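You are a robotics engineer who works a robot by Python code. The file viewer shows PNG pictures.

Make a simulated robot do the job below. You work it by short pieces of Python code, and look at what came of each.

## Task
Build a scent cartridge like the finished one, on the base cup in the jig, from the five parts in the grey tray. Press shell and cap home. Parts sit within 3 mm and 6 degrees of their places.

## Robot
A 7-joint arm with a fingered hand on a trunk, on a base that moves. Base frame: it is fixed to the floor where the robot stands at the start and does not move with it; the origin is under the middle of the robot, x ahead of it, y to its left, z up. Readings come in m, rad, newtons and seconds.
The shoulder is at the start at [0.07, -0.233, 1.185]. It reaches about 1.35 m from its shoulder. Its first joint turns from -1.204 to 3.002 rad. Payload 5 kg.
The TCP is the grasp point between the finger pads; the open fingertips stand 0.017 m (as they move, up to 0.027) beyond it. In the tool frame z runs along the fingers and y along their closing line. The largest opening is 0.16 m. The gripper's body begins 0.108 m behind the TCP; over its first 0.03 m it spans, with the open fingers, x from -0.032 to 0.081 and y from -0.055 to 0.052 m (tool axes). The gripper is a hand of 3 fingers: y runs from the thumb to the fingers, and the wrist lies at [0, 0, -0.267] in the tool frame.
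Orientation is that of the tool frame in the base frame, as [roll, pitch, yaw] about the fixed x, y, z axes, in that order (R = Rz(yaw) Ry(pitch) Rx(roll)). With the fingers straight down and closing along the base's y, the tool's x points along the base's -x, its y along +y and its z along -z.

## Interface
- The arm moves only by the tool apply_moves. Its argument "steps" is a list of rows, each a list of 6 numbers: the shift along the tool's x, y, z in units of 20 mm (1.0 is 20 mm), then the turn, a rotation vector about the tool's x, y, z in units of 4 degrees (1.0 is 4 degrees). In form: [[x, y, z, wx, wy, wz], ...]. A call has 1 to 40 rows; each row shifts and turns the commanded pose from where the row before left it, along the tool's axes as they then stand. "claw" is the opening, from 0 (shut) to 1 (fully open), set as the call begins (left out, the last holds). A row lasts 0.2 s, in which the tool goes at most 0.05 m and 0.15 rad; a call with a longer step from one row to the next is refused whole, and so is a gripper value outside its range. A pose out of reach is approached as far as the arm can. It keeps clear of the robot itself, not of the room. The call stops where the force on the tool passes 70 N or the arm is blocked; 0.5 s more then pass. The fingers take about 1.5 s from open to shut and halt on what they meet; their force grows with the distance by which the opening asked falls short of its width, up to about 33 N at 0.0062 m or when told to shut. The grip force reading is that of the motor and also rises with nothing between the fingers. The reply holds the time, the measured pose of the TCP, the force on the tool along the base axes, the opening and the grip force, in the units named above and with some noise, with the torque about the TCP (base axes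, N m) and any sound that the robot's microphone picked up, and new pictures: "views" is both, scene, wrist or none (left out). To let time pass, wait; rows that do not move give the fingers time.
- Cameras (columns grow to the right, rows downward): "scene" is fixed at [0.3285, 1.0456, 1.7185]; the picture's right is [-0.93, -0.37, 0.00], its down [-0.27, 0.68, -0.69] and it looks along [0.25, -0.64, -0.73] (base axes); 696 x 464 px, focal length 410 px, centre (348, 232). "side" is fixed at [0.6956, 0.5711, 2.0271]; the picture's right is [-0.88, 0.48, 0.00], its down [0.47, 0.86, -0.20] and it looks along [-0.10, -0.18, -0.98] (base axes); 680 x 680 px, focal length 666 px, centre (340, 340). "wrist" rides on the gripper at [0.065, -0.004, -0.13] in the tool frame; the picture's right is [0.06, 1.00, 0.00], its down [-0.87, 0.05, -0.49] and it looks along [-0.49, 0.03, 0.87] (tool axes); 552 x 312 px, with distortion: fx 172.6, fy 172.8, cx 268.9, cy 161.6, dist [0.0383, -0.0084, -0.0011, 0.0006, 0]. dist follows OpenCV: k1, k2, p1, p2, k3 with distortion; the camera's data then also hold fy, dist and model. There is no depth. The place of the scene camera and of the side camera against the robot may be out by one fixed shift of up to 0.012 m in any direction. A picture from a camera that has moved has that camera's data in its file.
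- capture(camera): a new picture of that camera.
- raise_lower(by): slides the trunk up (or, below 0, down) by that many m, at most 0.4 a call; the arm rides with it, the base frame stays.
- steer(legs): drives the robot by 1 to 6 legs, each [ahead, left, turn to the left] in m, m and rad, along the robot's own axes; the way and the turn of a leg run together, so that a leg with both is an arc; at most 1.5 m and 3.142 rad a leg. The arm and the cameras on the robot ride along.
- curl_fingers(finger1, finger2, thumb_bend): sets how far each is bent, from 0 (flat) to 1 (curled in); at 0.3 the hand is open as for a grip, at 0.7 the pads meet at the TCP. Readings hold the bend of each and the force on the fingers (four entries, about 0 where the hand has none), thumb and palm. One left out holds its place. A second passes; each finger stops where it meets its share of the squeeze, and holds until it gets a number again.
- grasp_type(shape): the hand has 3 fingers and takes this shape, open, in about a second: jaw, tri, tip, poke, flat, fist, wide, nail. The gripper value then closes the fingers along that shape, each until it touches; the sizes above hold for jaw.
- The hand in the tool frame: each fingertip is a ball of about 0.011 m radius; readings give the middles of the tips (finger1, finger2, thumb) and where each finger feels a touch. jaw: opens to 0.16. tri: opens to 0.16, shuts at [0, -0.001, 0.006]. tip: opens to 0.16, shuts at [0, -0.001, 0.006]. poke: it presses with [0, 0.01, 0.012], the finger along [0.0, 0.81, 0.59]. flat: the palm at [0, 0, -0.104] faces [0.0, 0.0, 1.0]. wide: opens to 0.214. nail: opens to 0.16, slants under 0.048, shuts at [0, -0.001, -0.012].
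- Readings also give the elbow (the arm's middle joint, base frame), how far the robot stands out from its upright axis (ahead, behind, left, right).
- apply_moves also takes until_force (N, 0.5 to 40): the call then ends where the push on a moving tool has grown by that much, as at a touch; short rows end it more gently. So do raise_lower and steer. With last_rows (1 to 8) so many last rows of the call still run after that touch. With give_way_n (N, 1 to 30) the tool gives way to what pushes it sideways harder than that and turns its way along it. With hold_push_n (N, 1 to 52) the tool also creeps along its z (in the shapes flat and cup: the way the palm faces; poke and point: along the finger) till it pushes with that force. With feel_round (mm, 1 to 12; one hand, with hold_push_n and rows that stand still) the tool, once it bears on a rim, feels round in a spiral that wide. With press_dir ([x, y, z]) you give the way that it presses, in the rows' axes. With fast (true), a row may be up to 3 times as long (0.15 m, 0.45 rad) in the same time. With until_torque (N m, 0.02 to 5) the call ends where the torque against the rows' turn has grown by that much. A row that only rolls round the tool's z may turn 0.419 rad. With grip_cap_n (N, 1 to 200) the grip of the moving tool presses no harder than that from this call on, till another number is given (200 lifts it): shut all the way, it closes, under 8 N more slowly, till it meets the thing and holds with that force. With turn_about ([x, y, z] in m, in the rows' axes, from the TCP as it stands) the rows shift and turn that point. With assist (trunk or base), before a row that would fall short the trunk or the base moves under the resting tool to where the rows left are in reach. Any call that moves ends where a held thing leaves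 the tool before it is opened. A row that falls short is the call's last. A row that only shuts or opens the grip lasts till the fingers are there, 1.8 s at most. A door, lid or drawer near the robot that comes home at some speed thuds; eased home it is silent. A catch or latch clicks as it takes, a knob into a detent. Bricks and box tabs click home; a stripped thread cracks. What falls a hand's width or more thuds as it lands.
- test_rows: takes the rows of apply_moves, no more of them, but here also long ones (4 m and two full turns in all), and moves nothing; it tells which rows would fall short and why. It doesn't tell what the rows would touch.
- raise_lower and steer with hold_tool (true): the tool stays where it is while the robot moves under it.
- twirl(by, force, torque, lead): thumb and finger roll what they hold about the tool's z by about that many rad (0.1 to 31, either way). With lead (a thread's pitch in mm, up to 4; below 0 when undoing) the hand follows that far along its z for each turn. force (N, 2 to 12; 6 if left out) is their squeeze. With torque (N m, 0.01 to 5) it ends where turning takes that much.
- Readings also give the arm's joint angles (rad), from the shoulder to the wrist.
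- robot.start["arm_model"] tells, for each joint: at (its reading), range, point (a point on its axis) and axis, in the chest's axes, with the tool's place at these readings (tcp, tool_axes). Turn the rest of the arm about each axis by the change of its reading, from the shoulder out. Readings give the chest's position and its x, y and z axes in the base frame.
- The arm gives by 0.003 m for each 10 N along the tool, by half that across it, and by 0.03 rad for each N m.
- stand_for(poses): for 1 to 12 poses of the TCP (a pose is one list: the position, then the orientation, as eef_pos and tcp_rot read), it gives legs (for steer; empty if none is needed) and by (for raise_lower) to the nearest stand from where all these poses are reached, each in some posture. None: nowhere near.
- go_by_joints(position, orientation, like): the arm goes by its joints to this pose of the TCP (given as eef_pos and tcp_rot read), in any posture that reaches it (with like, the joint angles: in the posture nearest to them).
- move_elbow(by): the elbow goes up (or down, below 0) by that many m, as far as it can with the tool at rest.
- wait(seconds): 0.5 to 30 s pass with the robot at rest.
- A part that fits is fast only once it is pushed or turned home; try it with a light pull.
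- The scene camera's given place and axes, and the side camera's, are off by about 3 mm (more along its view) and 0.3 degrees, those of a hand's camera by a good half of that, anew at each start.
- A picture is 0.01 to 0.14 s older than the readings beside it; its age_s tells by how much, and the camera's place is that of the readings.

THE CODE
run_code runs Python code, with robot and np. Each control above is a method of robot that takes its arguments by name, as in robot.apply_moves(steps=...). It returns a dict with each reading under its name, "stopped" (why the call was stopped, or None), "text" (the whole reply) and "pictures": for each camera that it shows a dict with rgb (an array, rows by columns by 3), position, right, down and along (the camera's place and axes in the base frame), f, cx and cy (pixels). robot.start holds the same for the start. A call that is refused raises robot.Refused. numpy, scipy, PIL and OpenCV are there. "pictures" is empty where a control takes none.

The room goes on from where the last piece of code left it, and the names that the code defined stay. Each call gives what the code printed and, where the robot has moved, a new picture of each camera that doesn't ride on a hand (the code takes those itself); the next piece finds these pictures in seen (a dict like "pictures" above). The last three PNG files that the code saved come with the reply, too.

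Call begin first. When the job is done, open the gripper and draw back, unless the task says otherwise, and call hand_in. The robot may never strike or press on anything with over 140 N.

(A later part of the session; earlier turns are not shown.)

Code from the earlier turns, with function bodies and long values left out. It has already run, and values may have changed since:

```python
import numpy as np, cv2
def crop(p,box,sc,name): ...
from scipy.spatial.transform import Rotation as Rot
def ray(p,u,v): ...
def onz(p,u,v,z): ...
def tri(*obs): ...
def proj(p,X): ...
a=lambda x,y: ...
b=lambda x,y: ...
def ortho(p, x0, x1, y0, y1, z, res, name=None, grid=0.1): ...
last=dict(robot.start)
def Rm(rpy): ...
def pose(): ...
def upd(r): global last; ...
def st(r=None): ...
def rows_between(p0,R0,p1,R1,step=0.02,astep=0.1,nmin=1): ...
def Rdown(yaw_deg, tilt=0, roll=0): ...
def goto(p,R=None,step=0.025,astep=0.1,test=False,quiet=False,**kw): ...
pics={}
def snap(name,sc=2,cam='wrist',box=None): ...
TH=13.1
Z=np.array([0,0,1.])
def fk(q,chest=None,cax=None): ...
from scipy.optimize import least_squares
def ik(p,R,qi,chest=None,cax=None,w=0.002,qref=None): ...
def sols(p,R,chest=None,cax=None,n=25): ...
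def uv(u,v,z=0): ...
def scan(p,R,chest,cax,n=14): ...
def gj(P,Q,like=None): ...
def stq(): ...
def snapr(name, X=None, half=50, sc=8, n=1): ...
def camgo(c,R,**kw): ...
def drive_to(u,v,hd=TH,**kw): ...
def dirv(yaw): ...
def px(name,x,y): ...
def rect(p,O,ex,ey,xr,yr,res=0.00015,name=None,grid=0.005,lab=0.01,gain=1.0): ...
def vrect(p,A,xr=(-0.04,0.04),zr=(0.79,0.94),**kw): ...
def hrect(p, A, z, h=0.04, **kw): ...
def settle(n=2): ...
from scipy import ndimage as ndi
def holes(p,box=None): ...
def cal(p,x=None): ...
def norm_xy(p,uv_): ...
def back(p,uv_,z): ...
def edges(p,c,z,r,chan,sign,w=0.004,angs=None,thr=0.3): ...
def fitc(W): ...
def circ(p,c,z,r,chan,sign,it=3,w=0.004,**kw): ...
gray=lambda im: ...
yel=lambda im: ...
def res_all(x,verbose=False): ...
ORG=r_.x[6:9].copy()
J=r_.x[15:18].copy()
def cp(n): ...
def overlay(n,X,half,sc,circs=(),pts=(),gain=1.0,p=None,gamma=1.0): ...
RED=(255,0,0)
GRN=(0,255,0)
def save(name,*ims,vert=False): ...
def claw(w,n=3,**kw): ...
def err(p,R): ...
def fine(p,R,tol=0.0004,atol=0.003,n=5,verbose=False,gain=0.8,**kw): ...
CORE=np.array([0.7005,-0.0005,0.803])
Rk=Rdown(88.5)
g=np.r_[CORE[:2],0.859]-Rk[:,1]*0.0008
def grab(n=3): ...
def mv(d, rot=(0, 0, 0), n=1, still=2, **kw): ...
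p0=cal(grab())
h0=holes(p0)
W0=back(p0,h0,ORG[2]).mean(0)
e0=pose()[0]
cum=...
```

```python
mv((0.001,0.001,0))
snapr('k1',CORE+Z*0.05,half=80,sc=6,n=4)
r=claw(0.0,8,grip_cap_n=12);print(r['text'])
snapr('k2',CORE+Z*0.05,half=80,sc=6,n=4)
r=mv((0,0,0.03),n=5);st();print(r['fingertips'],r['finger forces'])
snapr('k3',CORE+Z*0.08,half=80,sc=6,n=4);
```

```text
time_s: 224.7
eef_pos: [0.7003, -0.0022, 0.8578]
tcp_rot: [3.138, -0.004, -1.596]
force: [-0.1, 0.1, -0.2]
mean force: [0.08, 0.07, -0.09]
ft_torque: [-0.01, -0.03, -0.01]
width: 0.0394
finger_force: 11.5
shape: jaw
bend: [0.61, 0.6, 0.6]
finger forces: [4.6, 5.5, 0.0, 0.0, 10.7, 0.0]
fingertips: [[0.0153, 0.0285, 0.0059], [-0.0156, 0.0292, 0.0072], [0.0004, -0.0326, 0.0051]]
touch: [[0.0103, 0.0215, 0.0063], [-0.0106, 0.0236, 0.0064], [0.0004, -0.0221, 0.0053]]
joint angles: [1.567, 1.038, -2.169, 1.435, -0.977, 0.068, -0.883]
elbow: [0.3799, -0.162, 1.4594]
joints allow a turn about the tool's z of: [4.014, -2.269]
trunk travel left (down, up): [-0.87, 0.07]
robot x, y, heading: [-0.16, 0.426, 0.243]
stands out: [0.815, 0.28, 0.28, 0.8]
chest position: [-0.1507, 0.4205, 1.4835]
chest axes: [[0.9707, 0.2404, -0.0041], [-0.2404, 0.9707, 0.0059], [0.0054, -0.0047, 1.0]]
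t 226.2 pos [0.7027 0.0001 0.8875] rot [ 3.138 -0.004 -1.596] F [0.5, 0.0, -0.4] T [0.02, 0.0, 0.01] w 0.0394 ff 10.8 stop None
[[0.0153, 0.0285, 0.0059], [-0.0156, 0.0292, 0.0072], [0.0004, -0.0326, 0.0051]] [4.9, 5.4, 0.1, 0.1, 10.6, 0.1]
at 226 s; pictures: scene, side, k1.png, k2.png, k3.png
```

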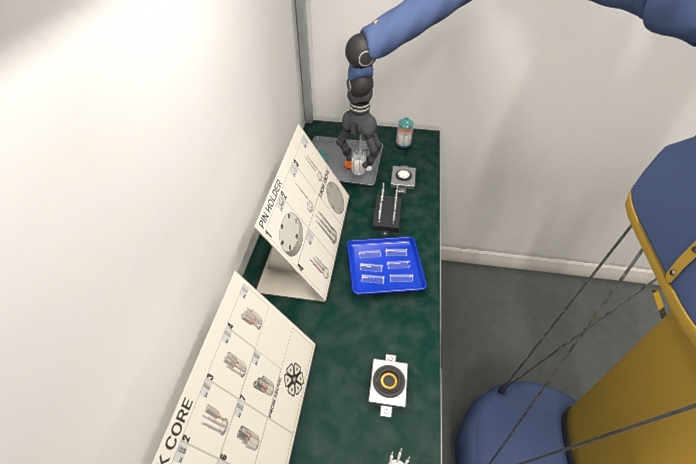

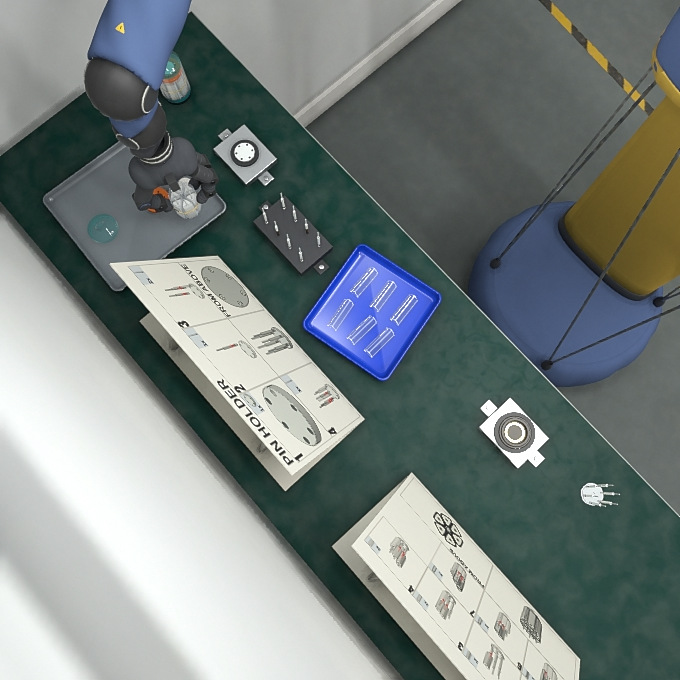

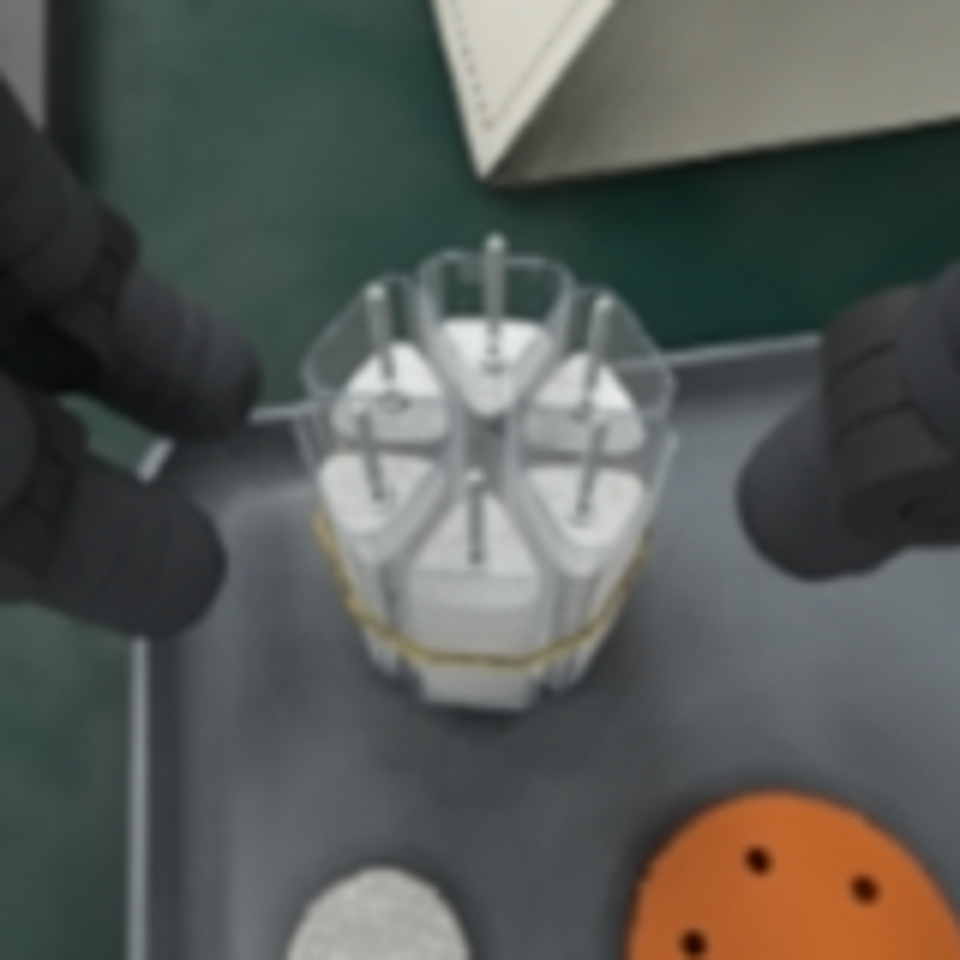

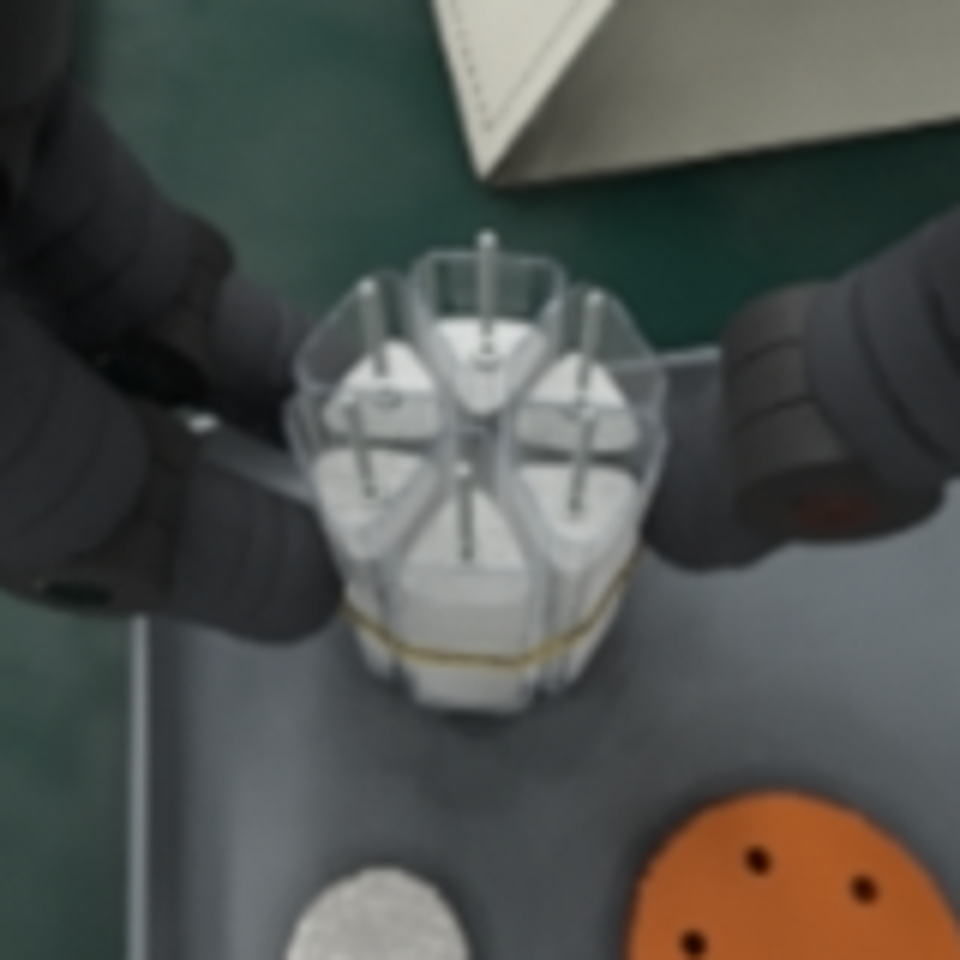

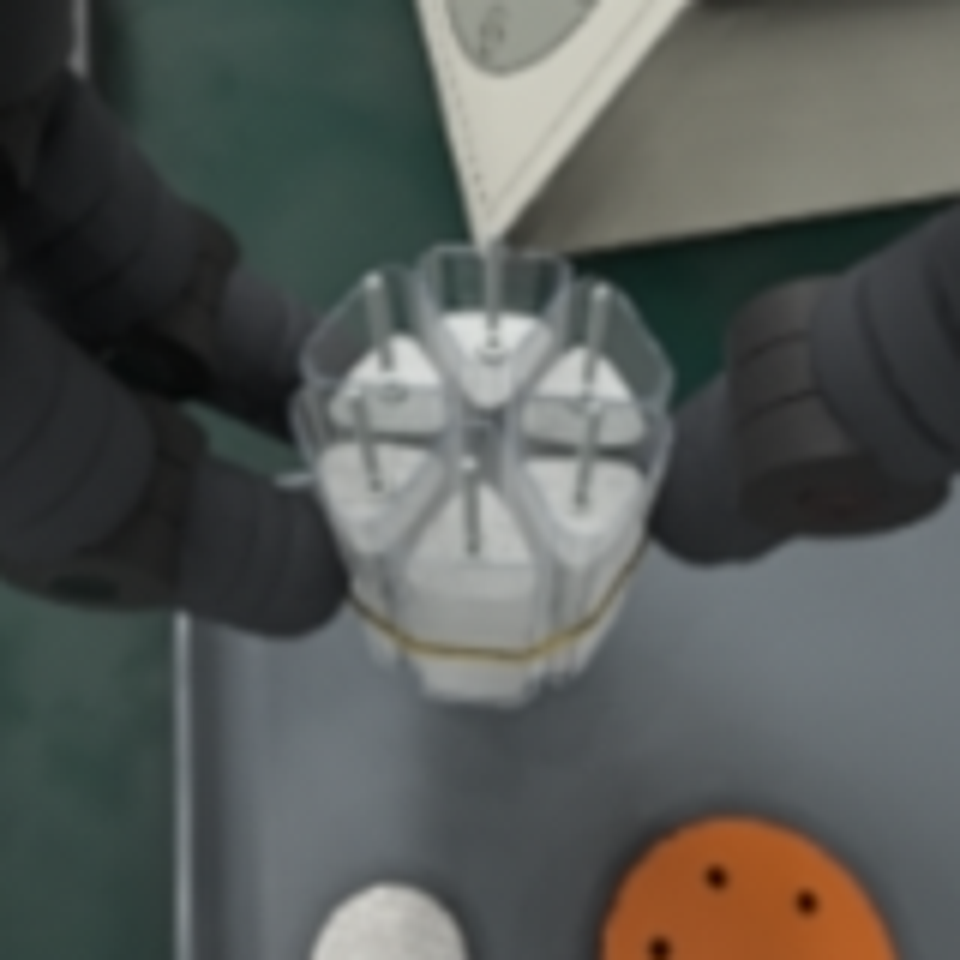

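```python
def toolcam(p):
    P,R=p['tcp'];q=cal(p)
    q['position']=R.T@(q['position']-P)
    for k in ('right','down','along'): q[k]=R.T@q[k]
    return q
def refine_pt(p,u_,v_,sign=1,s=0.7):
    g=np.asarray(p['rgb'],float).mean(2)*sign;g=ndi.gaussian_filter(g,s)-ndi.gaussian_filter(g,2.0)
    yy,xx=np.mgrid[-1.2:1.21:0.1,-1.2:1.21:0.1];vals=ndi.map_coordinates(g,[v_+yy,u_+xx],order=3);k=np.unravel_index(np.argmax(vals),vals.shape)
    return u_+xx[k],v_+yy[k]
def hexfit(p,pts,c0,ang0,rad=0.0162,tilt=False,fixz=False):
    pts=np.array(pts)
    def model(x):
        a_=x[3]+np.arange(6)*np.pi/3;L=np.c_[np.cos(a_),np.sin(a_),np.zeros(6)]*(x[6] if fixz else rad)
        if tilt: L=L@Rot.from_rotvec([x[4],x[5],0]).as_matrix().T
        return L+[x[0],x[1],c0[2] if fixz else x[2]]
    def f(x):
        q=proj(p,model(x));d=pts[:,None]-q[None];k=np.argmin((d**2).sum(2),1)
        return np.r_[d[np.arange(len(pts)),k].ravel(),1e-3*(x-x0_)]
    x0_=np.r_[c0,ang0,0,0,rad];r=least_squares(f,x0_,x_scale=[1e-3]*3+[0.02]*3+[1e-3]);return r.x,np.std(r.fun[:2*len(pts)])
pts=[refine_pt(*px('k2',*x)) for x in [(487,240),(594,297),(589,417),(463,468),(350,407),(368,287)]]
tc=toolcam(pics['k2']);print(tc['position'])
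print(hexfit(tc,pts,[0,0,-0.025],0));print(hexfit(tc,pts,[0,0,-0.025],0,tilt=True))
pts2=[refine_pt(*px('k2',*x),sign=-1) for x in [(466,556),(371,490),(578,507)]]
pts2=[px('k2',*x)[1:] for x in [(466,562),(372,497),(577,513),(485,360),(389,398),(573,411)]]
print(hexfit(tc,pts2,[0,0,0.0],0))
goto([0.70,0,1.02],Rk,step=0.025)
goto(uv(0.56,0.1,1.02),Rk,step=0.03);stq()
print(goto(np.r_[J[:2],0.98],Rk,test=True))
```

```text
[ 0.0672 -0.0041 -0.1289]
(array([-0.001 ,  0.0009, -0.0272,  0.0163,  0.    ,  0.    ,  0.0162]), np.float64(0.3002309081304627))
(array([-0.0009,  0.0009, -0.0274,  0.0284,  0.0451,  0.0025,  0.0162]), np.float64(0.196357717007566))
(array([-0.0022,  0.0007,  0.0019,  0.0145,  0.    ,  0.    ,  0.0162]), np.float64(0.3285406046993214))
t 227.8 pos [0.6965 0.0003 1.0193] rot [-3.139 -0.001 -1.605] F [0.3, 0.0, 0.3] T [-0.01, -0.02, -0.02] w 0.0394 ff 12.2 stop None
t 230.3 pos [0.5216 0.2228 1.0217] rot [-3.141  0.001 -1.595] F [-0.6, -0.6, 0.2] T [-0.05, -0.02, 0.04] w 0.0394 ff 11.8 stop None
   q [ 1.726  1.021 -2.049  2.094 -1.229 -0.106 -0.265] elb [ 0.34 -0.24  1.53] chest [-0.05  0.45  1.5 ]
every row is in reach
fingertips at the last pose, as now bent (base frame): [[0.353, 0.644, 0.975], [0.352, 0.674, 0.975], [0.414, 0.658, 0.976]]
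at 230 s; pictures: scene, side
```

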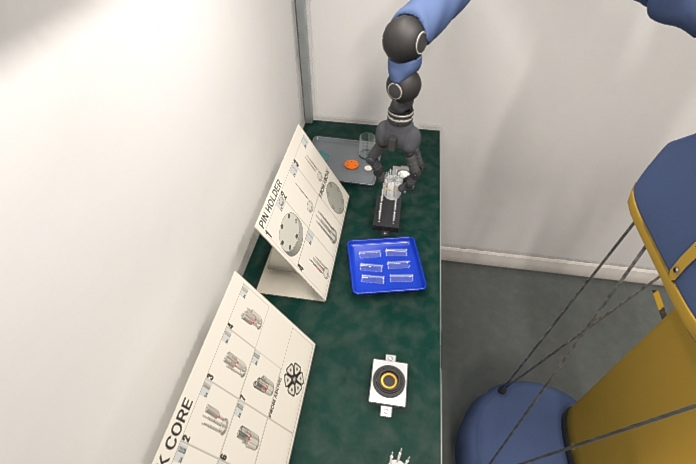

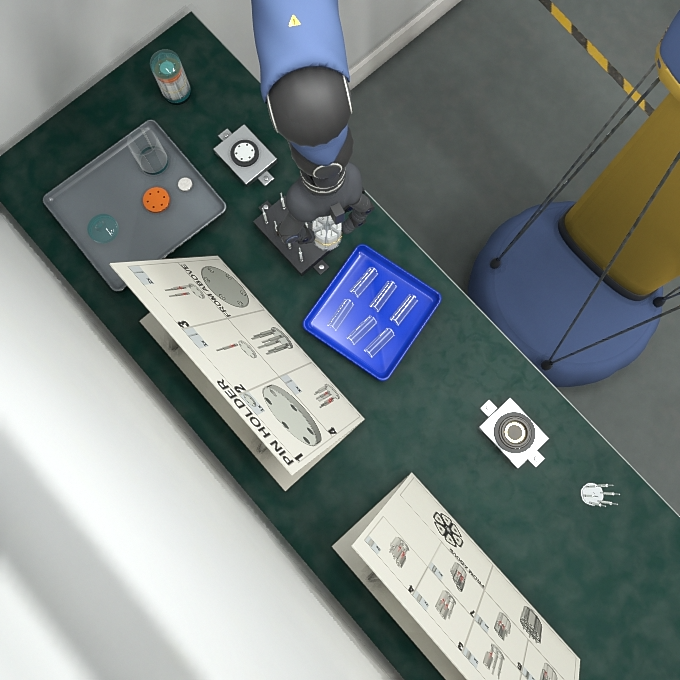

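```python
goto(np.r_[J[:2],0.99],Rk,step=0.03);stq()
goto(np.r_[J[:2],0.92]-Rk[:,0]*0.045,Rk,step=0.02);settle();stq()
snapr('m0',J,half=70,sc=7,n=4)
goto(np.r_[J[:2],0.90],Rk,step=0.02);settle();stq()
snapr('m1',J,half=70,sc=7,n=4);
```

```text
t 234.5 pos [0.3802 0.6582 0.9903] rot [ 3.139  0.004 -1.596] F [-0.5, -0.3, -1.3] T [0.01, 0.0, -0.01] w 0.039 ff 11.7 stop None
   q [ 1.588  0.19  -1.909  1.951 -1.25  -0.112  0.438] elb [0.57 0.16 1.49] chest [-0.05  0.45  1.49]
t 236.1 pos [0.3821 0.7032 0.9212] rot [ 3.139  0.004 -1.598] F [-0.8, 1.4, -0.8] T [-0.03, -0.04, 0.0] w 0.039 ff 12.2 stop None
   q [ 1.492  0.101 -1.958  1.792 -1.197 -0.168  0.375] elb [0.58 0.21 1.44] chest [-0.05  0.45  1.5 ]
t 238.1 pos [0.381  0.6588 0.9003] rot [-3.138 -0.007 -1.597] F [-0.6, 0.4, 0.2] T [-0.02, 0.02, -0.01] w 0.039 ff 12.3 stop None
   q [ 1.48   0.157 -1.997  1.845 -1.18  -0.208  0.365] elb [0.57 0.17 1.43] chest [-0.05  0.45  1.5 ]
at 239 s; pictures: scene, side, m0.png, m1.png
```

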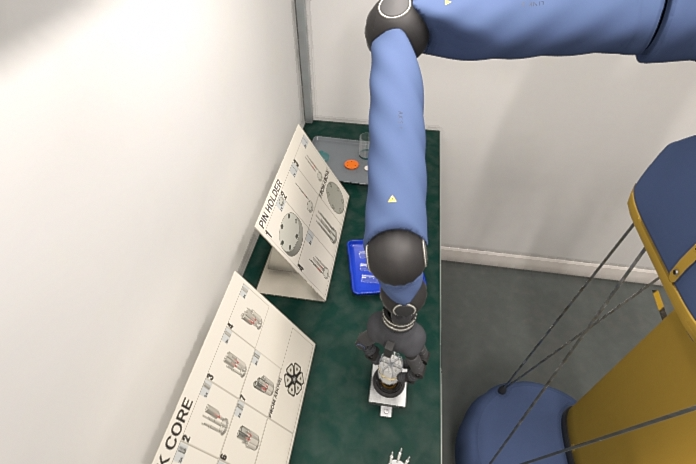

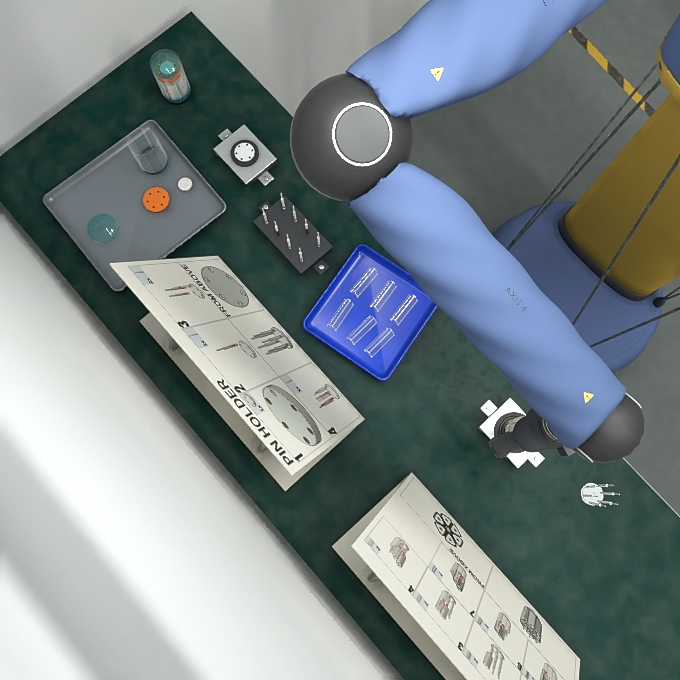

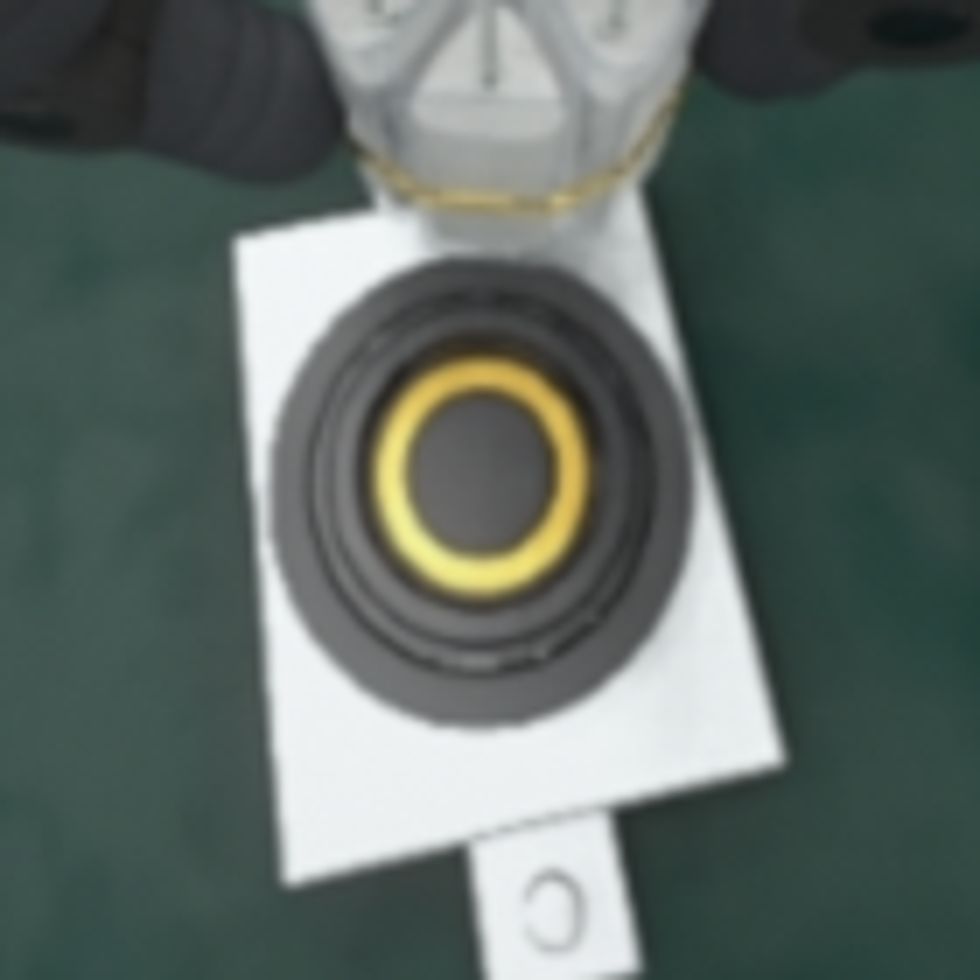

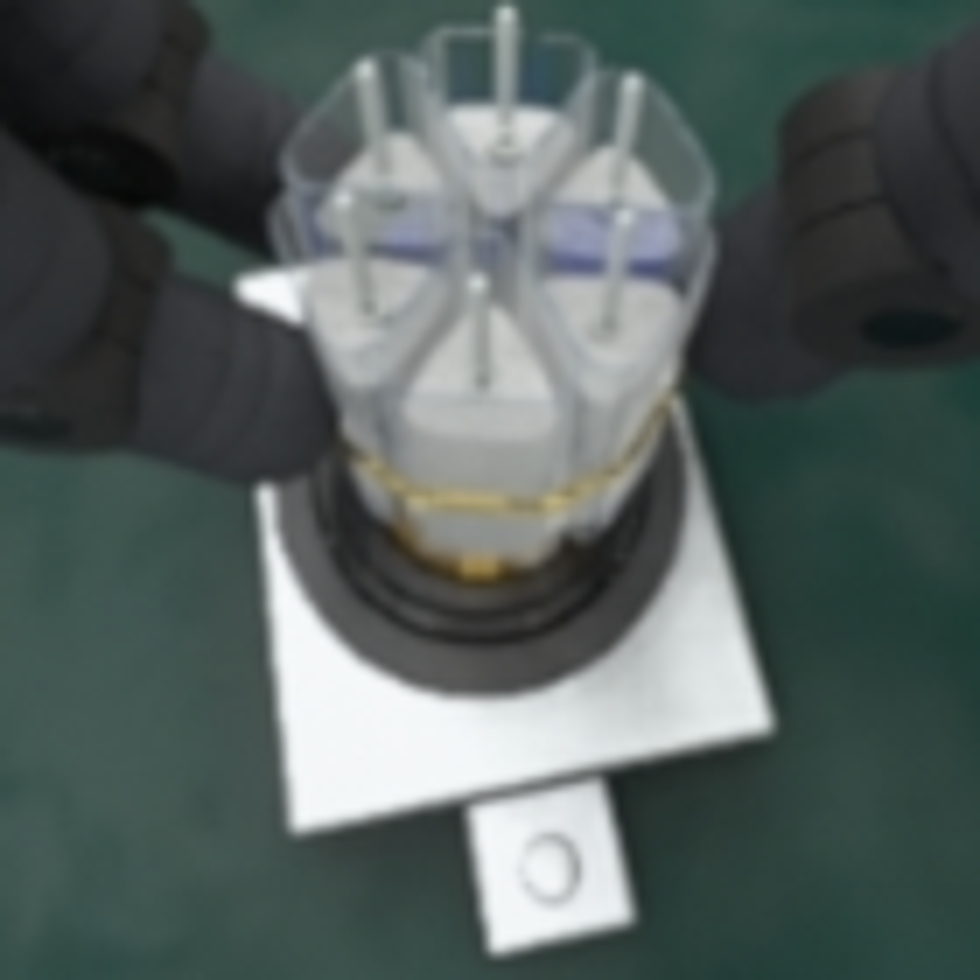

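```python
def shifted(p,d):
    q=dict(p);q['position']=p['position']+d;return q
def jig_elems(m,cam):
    # m: cx,cy,ang,hu,hv,zp,R,zt,rb,zb,du,dv ; returns points, normals (dark->bright), kind
    cx,cy,ang,hu,hv,zp,Rn,zt,rb,zb,du,dv=m;eu=np.array([np.cos(ang),np.sin(ang),0]);ev=np.cross(Z,eu);c=np.array([cx,cy,zp]);cpl=c+eu*du+ev*dv
    P=[];N=[];K=[]
    for sg in (1,-1):
        for s_ in np.linspace(-0.92,0.92,24):
            P.append(cpl+sg*hu*eu+s_*hv*ev);N.append(-sg*eu);K.append(0 if abs(s_)>0.35 and sg*(cam-c)@eu<hu else -1)
        for s_ in np.linspace(-0.92,0.92,24):
            P.append(cpl+sg*hv*ev+s_*hu*eu);N.append(-sg*ev);K.append(0 if abs(s_)>0.45 else -1)
    for a_ in np.radians(np.arange(0,360,5)):
        n=np.array([np.cos(a_),np.sin(a_),0]);near=(cam-c)@n>Rn
        P.append(np.r_[c[:2]+Rn*n[:2],zp if near else zt]);N.append(n);K.append(1)
    for a_ in np.radians(np.arange(0,360,10)):
        n=np.array([np.cos(a_),np.sin(a_),0]);P.append(np.r_[c[:2]+rb*n[:2],zb]);N.append(n);K.append(2)
    return np.array(P),np.array(N),np.array(K)
def find_edges(p,P,N,K,brass=True,w=3.0):
    im=np.asarray(p['rgb'],float);G=im.mean(2);Yl=im[...,0]-im[...,2]
    q=proj(p,P);Tn=np.cross(Z,N);tq=proj(p,P+Tn*1e-4)-q;nq=np.c_[-tq[:,1],tq[:,0]];nq/=np.linalg.norm(nq,axis=1)[:,None]
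    nq*=np.sign(((proj(p,P+N*1e-4)-q)*nq).sum(1))[:,None]
    s_=np.linspace(-w-1.5,w+1.5,41);out=[]
    for i in range(len(P)):
        if K[i]<0 or (K[i]==2 and not brass): continue
        xy=q[i]+s_[:,None]*nq[i]
        if xy.min()<1 or xy[:,0].max()>550 or xy[:,1].max()>310: continue
        v_=ndi.map_coordinates(Yl if K[i]==2 else G,[xy[:,1],xy[:,0]],order=1);d=ndi.gaussian_filter1d(v_,2.5,order=1,mode='nearest');k=np.argmax(d)
        if not 5<k<35: continue
        hi=v_[min(k+8,40)];lo=v_[max(k-8,0)]
        if K[i]<2 and (hi<135 or lo>0.62*hi): continue
        if K[i]==2 and hi-lo<25: continue
        dk=0.5*(d[k-1]-d[k+1])/(d[k-1]-2*d[k]+d[k+1]);out.append((i,*(q[i]+(s_[k]+dk*(s_[1]-s_[0]))*nq[i]),*nq[i]))
    return np.array(out)
def eres(p,m,E,bias,cam):
    P,N,K=jig_elems(m,cam);i=E[:,0].astype(int)
    return ((E[:,1:3]-proj(p,P[i]))*E[:,3:5]).sum(1)+bias*np.where(K[i]==2,0,1)
print(tri(px('m0',285,885),px('m1',292,833),px('j2',770,855)),tri(px('m0',787,765),px('m1',777,730),px('j2',745,272)),tri(px('m0',233,238),px('m1',236,287),px('j1',55,668)))
```

```text
(array([0.3534, 0.6025, 0.8226]), [0.0018355036624702306, 0.0005244724538699575, 0.0013670857483488025]) (array([0.4287, 0.6195, 0.8223]), [0.001955808581391657, 0.00026372928384712867, 0.0018541378579125523]) (array([0.3302, 0.6975, 0.8163]), [0.0025398956384401713, 0.0008782984661697856, 0.0018007148888735801])
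at 239 s; pictures: none, as the robot has not moved
```

```python
def px(name,x,y):
    p=cp(name);b=p['box'];sc=p['sc']
    return (p,b[2]-x/sc-0.5,b[3]-y/sc-0.5)
cs_=[tri(px('m0',285,885),px('m1',292,833),px('j2',770,855)),tri(px('m0',787,765),px('m1',777,730),px('j2',745,272)),tri(px('m0',233,238),px('m1',236,287),px('j1',55,668))]
for c in cs_: print(c)
c0,c1,c2=[c[0] for c in cs_]
JM=np.array([J[0],J[1],np.radians(TH),np.linalg.norm((c1-c0)[:2])/2,np.linalg.norm((c2-c0)[:2])/2,0.814,0.0365,0.823,0.0136,0.8185,0,0])
names=['j1','j2','j3','m0','m1'];offs=np.zeros((len(names),3));bias=0
for it in range(4):
    Es=[];cams=[]
    for n,o in zip(names,offs):
        p=shifted(cp(n),o);cams.append(p['position']);Es.append(find_edges(p,*jig_elems(JM,p['position']),brass=n!='m1',w=4 if it==0 else 2.5))
    def f(x):
        m=x[:12];o=x[13:].reshape(-1,3)
        return np.concatenate([eres(shifted(cp(n),oo),m,E,x[12],cam)/0.3 for n,oo,E,cam in zip(names,o,Es,cams)]+[o.ravel()/0.001])
    r_=least_squares(f,np.r_[JM,bias,offs.ravel()],loss='soft_l1',x_scale=np.r_[[1e-3]*2,0.02,[1e-3]*9,1,[1e-3]*offs.size]);JM=r_.x[:12];bias=r_.x[12];offs=r_.x[13:].reshape(-1,3)
    print((JM*1000).round(2),round(bias,2),[len(E) for E in Es],np.std(r_.fun)*0.3)
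print(offs*1000)
ims=[]
for n,o in zip(names,offs):
    p=shifted(cp(n),o);P,N,K=jig_elems(JM,p['position']);b=pics[n]['box'],pics[n]['sc']
    ims.append(overlay('_',J,70,4,pts=[(P,RED)],p=p))
save('a',np.hstack(ims[:3]),np.hstack(ims[3:]),vert=True)
```

```text
(array([0.3521, 0.6026, 0.8203]), [0.0014007301985002319, 0.0011287447354892293, 0.0008326168911191734])
(array([0.4273, 0.6201, 0.8214]), [0.0015923922774218019, 0.0009020892191185332, 0.0009954491083232642])
(array([0.3288, 0.6975, 0.8171]), [0.0019366481048154727, 0.0018313444393838843, 0.00121045604980961])
[378.82 658.82 231.46  39.09  49.03 816.03  36.78 823.09  13.18 821.07  -0.07   0.06] 0.47 [140, 140, 80, 151, 72] 0.34087273552142994
[378.77 658.8  231.94  39.03  48.95 816.05  36.85 823.13  13.22 821.17  -0.06   0.04] 0.53 [142, 141, 79, 153, 72] 0.18132753376575927
[378.77 658.8  231.87  39.02  48.95 816.04  36.86 823.12  13.22 821.16  -0.06   0.04] 0.54 [142, 141, 80, 153, 72] 0.1809252550328511
[378.76 658.8  231.87  39.02  48.95 816.04  36.85 823.13  13.22 821.17  -0.06   0.04] 0.54 [142, 141, 81, 154, 72] 0.18117439055240264
[[-1.1284  0.3746  0.3622]
 [-1.3155  0.4954 -0.6733]
 [ 0.8672  0.2044  0.4867]
 [ 0.2307 -1.5743 -0.2571]
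 [ 0.8894 -0.1526  0.0294]]
at 239 s; pictures: a.png
```

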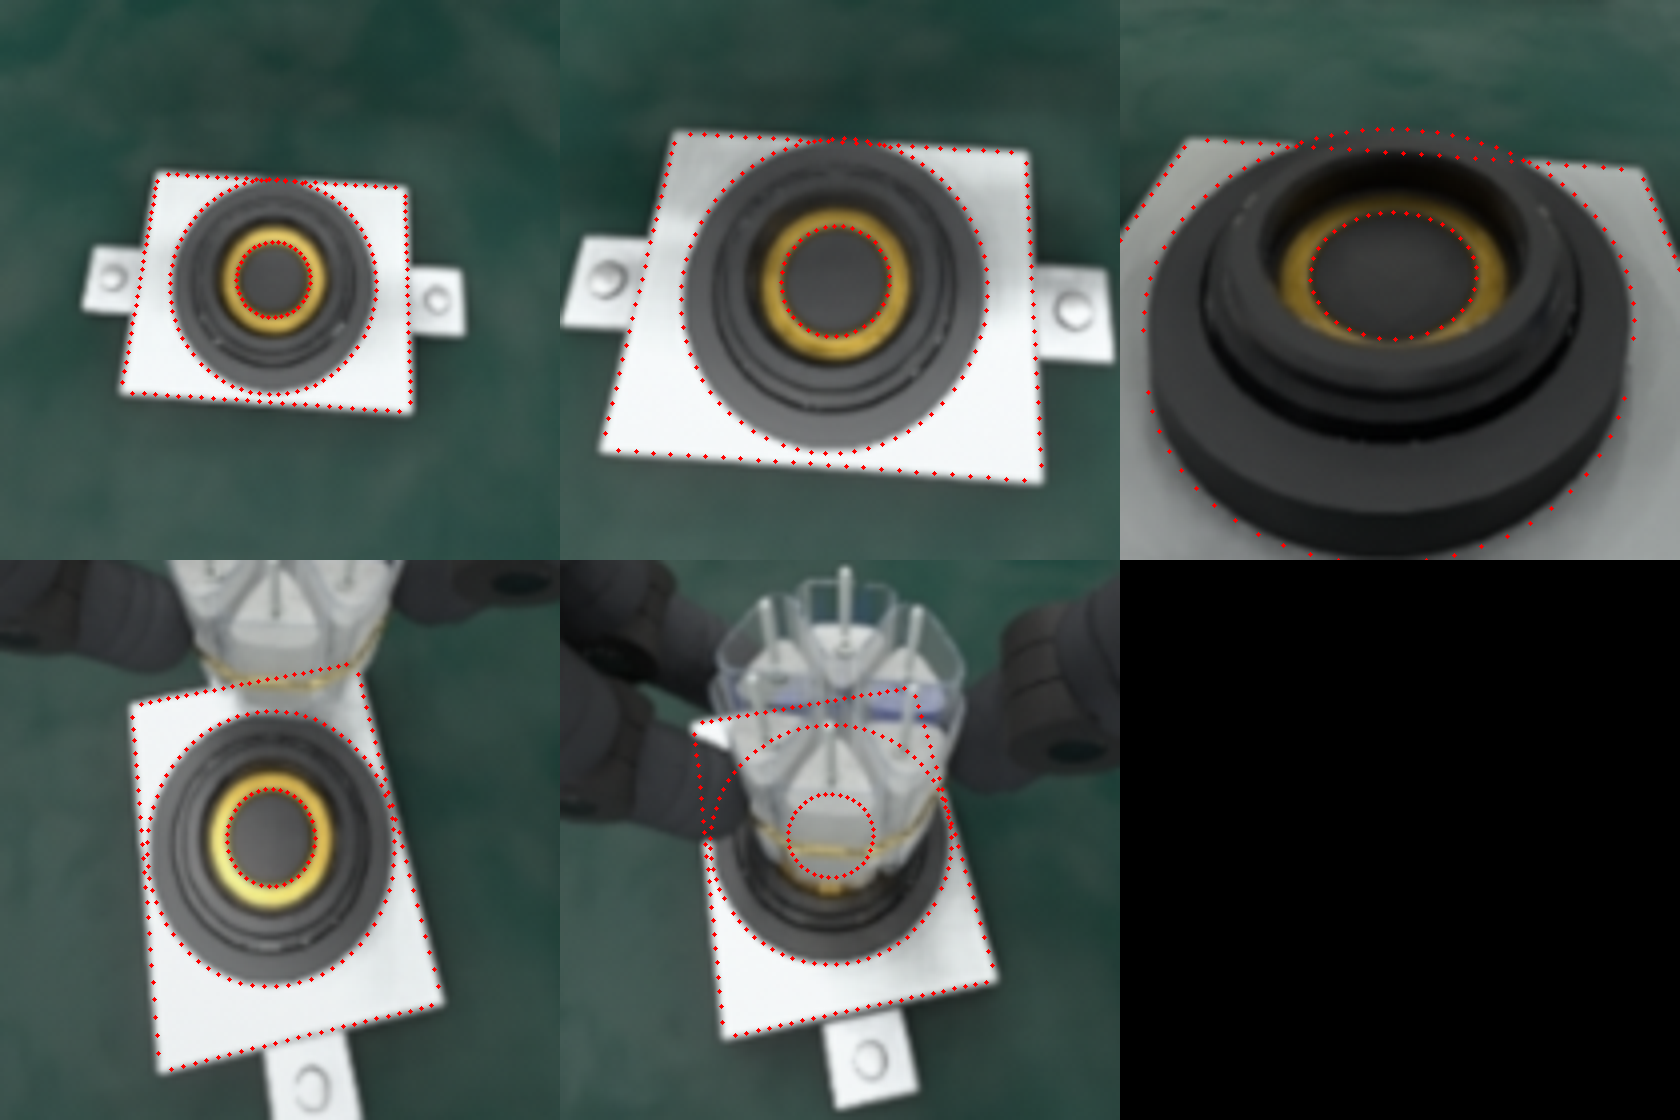

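```python
JC=np.r_[JM[:2],0.821]
def rotcam(p,rv):
    q=dict(p);Rr=Rot.from_rotvec(rv).as_matrix()
    for k in ('right','down','along'): q[k]=Rr@p[k]
    return q
def locate(p,brass=False,verbose=False):
    # p calibrated picture. returns corrected picture and corrected tool pose (in the jig model's frame)
    x=np.zeros(6);mk=lambda x:rotcam(shifted(p,x[:3]),x[3:])
    for it in range(3):
        q=mk(x);cam=q['position'];E=find_edges(q,*jig_elems(JM,cam),brass=brass,w=4 if it==0 else 2.5)
        r=least_squares(lambda x:np.r_[eres(mk(x),JM,E,bias,cam)/0.25,x[:3]/0.0015,x[3:]/0.003],x,loss='soft_l1',x_scale=[1e-3]*3+[3e-3]*3);x=r.x
    q=mk(x);P,R=p['tcp'];Rr=Rot.from_rotvec(x[3:]).as_matrix()
    q['tcp']=(q['position']+Rr@(P-p['position']),Rr@R);q['n']=len(E);q['sd']=np.std(r.fun[:-6])*0.25
    if verbose: print('  loc',(x*1000).round(2),len(E),round(q['sd'],2))
    return q
def where(pt,brass=False):
    q=locate(cal(grab()),brass);P,R=q['tcp'];W=P+R@pt
    return W,q
def servo(pt,target,tol=0.0004,n=6):
    for i in range(n):
        W,q=where(pt);e=np.r_[target[:2]-W[:2],0]
        print('  at',W.round(4),'err',(e*1000).round(2),'n',q['n'],round(q['sd'],2),'tilt',(q['tcp'][1][:2,2]*1000).round(1))
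        if np.linalg.norm(e)<tol or i==n-1: break
        mv(e*(1.0 if np.linalg.norm(e)>0.0015 else 0.8))
    return W,q
foot=np.array([-0.0015,0.0008,0.055])
W,q=where(foot);print(W)
mv(np.r_[JC[:2]-W[:2],0.834-W[2]],n=2)
W,q=servo(foot,JC)
save('a',overlay('_',JC,70,7,circs=[(W,W[2]+0.005,0.0245,GRN),(JC,0.829,0.0215,RED)],p=q))
```

```text
[0.3817 0.6597 0.8451]
  at [0.378  0.6587 0.8359] err [0.75 0.15 0.  ] n 69 0.4 tilt [-0.5  1.3]
  at [0.3793 0.6586 0.8342] err [-0.57  0.22  0.  ] n 72 0.66 tilt [-0.3  1. ]
  at [0.3792 0.6587 0.8343] err [-0.48  0.11  0.  ] n 71 0.66 tilt [-0.1  0.2]
  at [0.3774 0.6582 0.8343] err [1.33 0.59 0.  ] n 72 0.45 tilt [0.  1.9]
  at [0.3781 0.6614 0.8336] err [ 0.7  -2.61  0.  ] n 71 0.47 tilt [ 2.1 -4. ]
  at [0.3803 0.6572 0.836 ] err [-1.51  1.61  0.  ] n 71 0.79 tilt [ 0.5 -3.5]
at 243 s; pictures: scene, side, a.png
```

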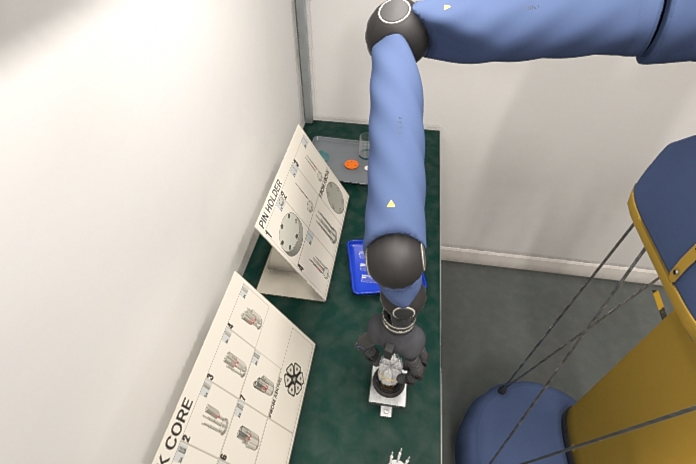

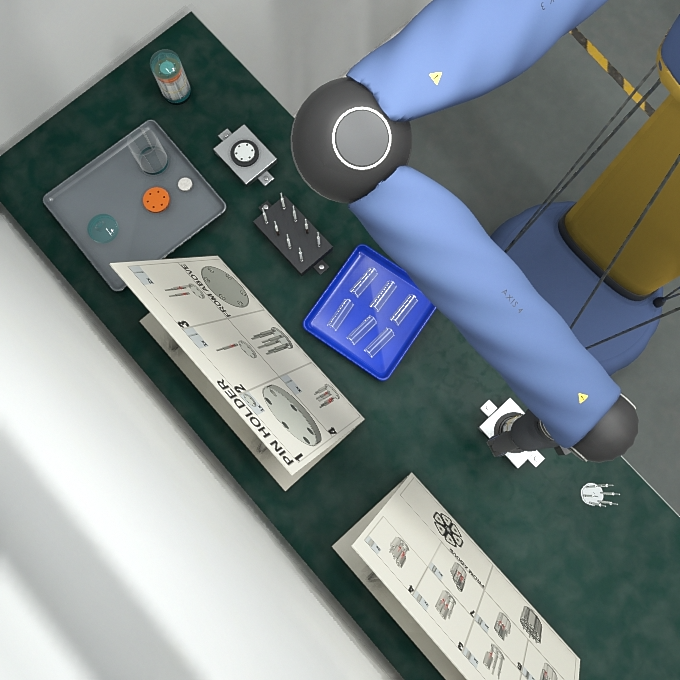

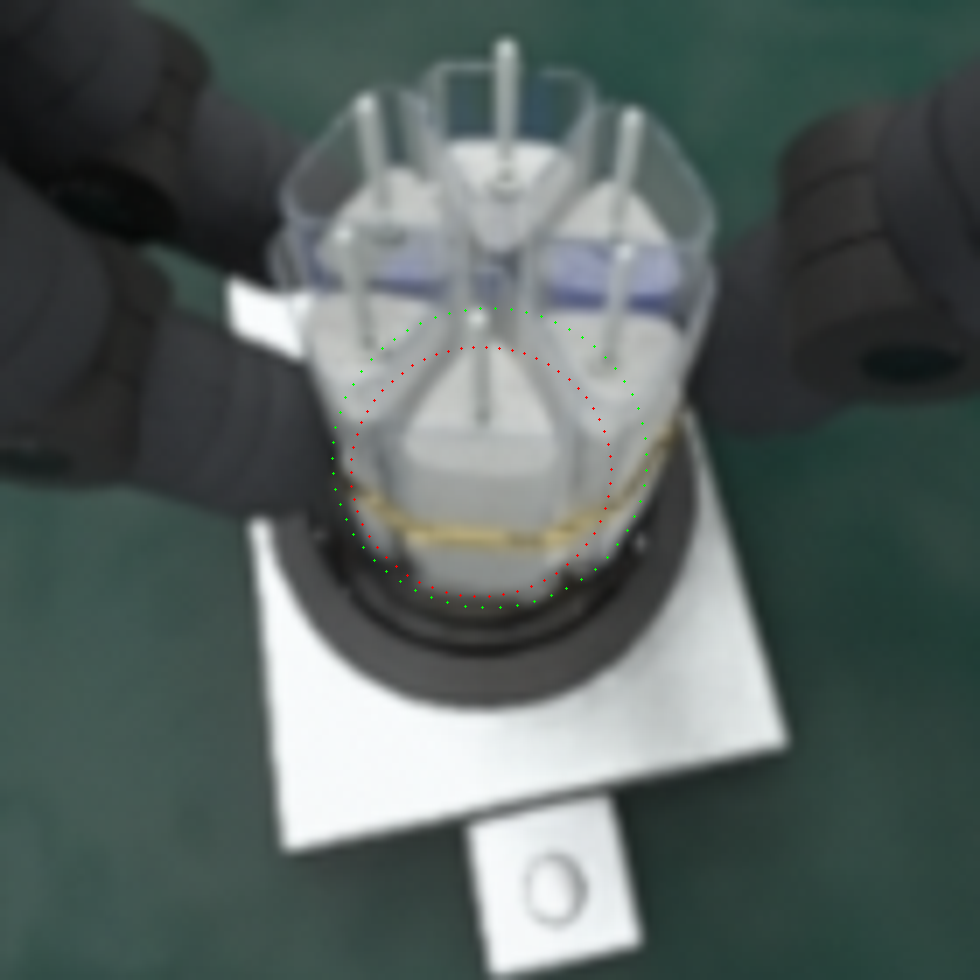

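```python
def locate(p,brass=False,verbose=False):
    x=np.zeros(6);mk=lambda x:rotcam(shifted(p,x[:3]),x[3:])
    for it in range(4):
        q=mk(x);cam=q['position'];E=find_edges(q,*jig_elems(JM,cam),brass=brass,w=4 if it==0 else 2.5)
        if it>=2: E=E[np.abs(eres(q,JM,E,bias,cam))<0.6]
        r=least_squares(lambda x:np.r_[eres(mk(x),JM,E,bias,cam)/0.25,x[:3]/0.0015,x[3:]/0.003],x,loss='soft_l1',x_scale=[1e-3]*3+[3e-3]*3);x=r.x
    q=mk(x);P,R=p['tcp'];Rr=Rot.from_rotvec(x[3:]).as_matrix()
    q['tcp']=(q['position']+Rr@(P-p['position']),Rr@R);q['n']=len(E);q['sd']=np.std(r.fun[:-6])*0.25
    if verbose: print('  loc',(x*1000).round(2),len(E),round(q['sd'],2))
    return q
def servo(pt,target,tol=0.0004,n=14,wf=None):
    sg=1
    for i in range(n):
        W,q=(wf or where)(pt);e=np.r_[target[:2]-W[:2],0]
        print('  at',W.round(4),'err',(e*1000).round(2)[:2],'n',q['n'],round(q['sd'],2))
        if np.linalg.norm(e)<tol or i==n-1: break
        mv(e*(0.8 if np.linalg.norm(e)>0.002 else max(0.25,0.6/(1+0.3*i)))+Z*0.0012*sg);sg=-sg
    return W,q
W,q=servo(foot,JC)
for dz in (-0.002,0.004,-0.002):
    r=upd(robot.raise_lower(by=dz));W,q=where(foot);print(dz,W.round(4),((JC-W)*1000).round(2),r['force'],r['time_s'])
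```

```text
at [0.3802 0.6573 0.8352] err [-1.46  1.46] n 63 0.09
  at [0.3778 0.6587 0.8365] err [0.94 0.05] n 65 0.1
  at [0.381  0.6574 0.835 ] err [-2.27  1.39] n 64 0.08
  at [0.3768 0.6591 0.8346] err [ 1.99 -0.25] n 63 0.1
  at [0.3794 0.6605 0.8343] err [-0.59 -1.7 ] n 66 0.12
  at [0.379  0.6574 0.8365] err [-0.21  1.38] n 64 0.08
  at [0.3786 0.659  0.8336] err [ 0.16 -0.18] n 64 0.11
-0.002 [0.3781 0.6605 0.8313] [  0.64  -1.67 -10.35] [0.1, 0.9, -1.1] 248.0
0.004 [0.3781 0.6591 0.8374] [  0.68  -0.25 -16.39] [-0.3, 0.1, -1.1] 248.6
-0.002 [0.3778 0.6597 0.8336] [  0.97  -0.92 -12.61] [-0.5, 0.5, -1.1] 249.1
at 249 s; pictures: scene, side
```

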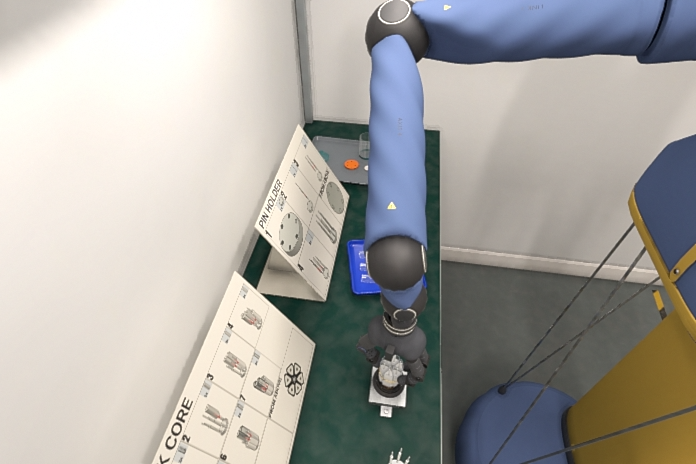

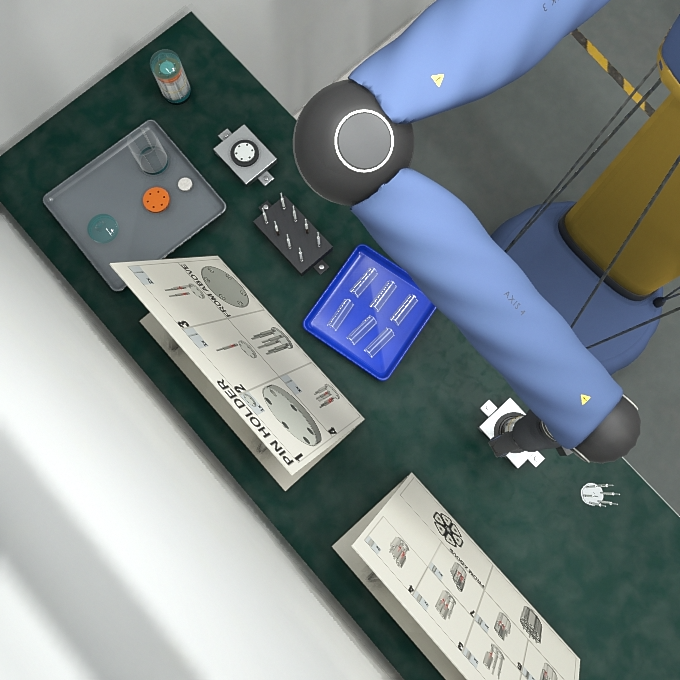

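```python
def rep(tag):
    p=grab(1);q=locate(cal(p));P,R=q['tcp'];W=P+R@foot;P0,R0=p['tcp']
    print(tag,'img',((W-JC)*1000).round(2),'read',((P0+R0@foot-JC)*1000).round(2),last['time_s'],p['age_s'])
rep('now')
for k in range(3):
    upd(robot.raise_lower(by=0.002 if k%2==0 else -0.002));rep('trunk')
    for i in range(2): upd(robot.wait(seconds=0.5));rep('  wait')
for k in range(4):
    mv((0,0,0.002 if k%2 else -0.002),still=0);rep('arm')
    for i in range(2): upd(robot.wait(seconds=0.5));rep('  wait')
```

```text
now img [-0.97  0.91 12.73] read [ 0.76  0.72 12.49] 249.1 0.046
trunk img [ 0.66  1.39 13.21] read [-0.14  0.92 13.29] 249.7 0.049
  wait img [ 0.67  1.36 13.19] read [-0.14  0.92 13.29] 250.2 0.026
  wait img [ 0.63  1.37 13.1 ] read [-0.14  0.92 13.19] 250.7 0.036
trunk img [ 0.66  1.47 14.46] read [ 0.76  1.72 13.39] 251.3 0.04
  wait img [ 0.55  1.57 14.52] read [ 0.66  1.82 13.49] 251.8 0.05
  wait img [ 0.61  1.44 14.48] read [ 0.66  1.72 13.49] 252.3 0.027
trunk img [-0.82  1.12 15.89] read [-0.34  1.32 14.89] 252.8 0.047
  wait img [-0.67  1.1  15.81] read [-0.24  1.32 14.69] 253.3 0.024
  wait img [-0.71  1.1  15.75] read [-0.24  1.32 14.69] 253.8 0.034
arm img [ 0.69 -0.   11.87] read [ 0.56  0.72 12.59] 254.2 0.028
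  wait img [ 0.67  0.14 12.02] read [ 0.56  0.82 12.69] 254.7 0.038
  wait img [ 0.69  0.01 12.01] read [ 0.56  0.72 12.69] 255.2 0.048
arm img [-0.09  0.22 15.45] read [ 0.66  1.22 15.29] 255.9 0.045
  wait img [ 0.31  0.35 15.63] read [ 0.76  1.22 15.29] 256.4 0.022
  wait img [ 0.17  0.35 15.5 ] read [ 0.66  1.22 15.19] 256.9 0.032
arm img [ 0.9  -0.54 11.49] read [ 1.76  0.62 12.19] 257.3 0.029
  wait img [ 0.84 -0.58 11.58] read [ 1.66  0.62 12.29] 257.8 0.039
  wait img [ 0.9  -0.57 11.51] read [ 1.76  0.62 12.29] 258.3 0.049
arm img [-0.46  1.9  14.46] read [ 0.36  1.62 14.49] 259.0 0.046
  wait img [-0.28  1.81 14.17] read [ 0.56  1.52 14.49] 259.5 0.023
  wait img [-0.39  1.81 14.22] read [ 0.46  1.52 14.49] 260.0 0.033
at 260 s; pictures: scene, side
```

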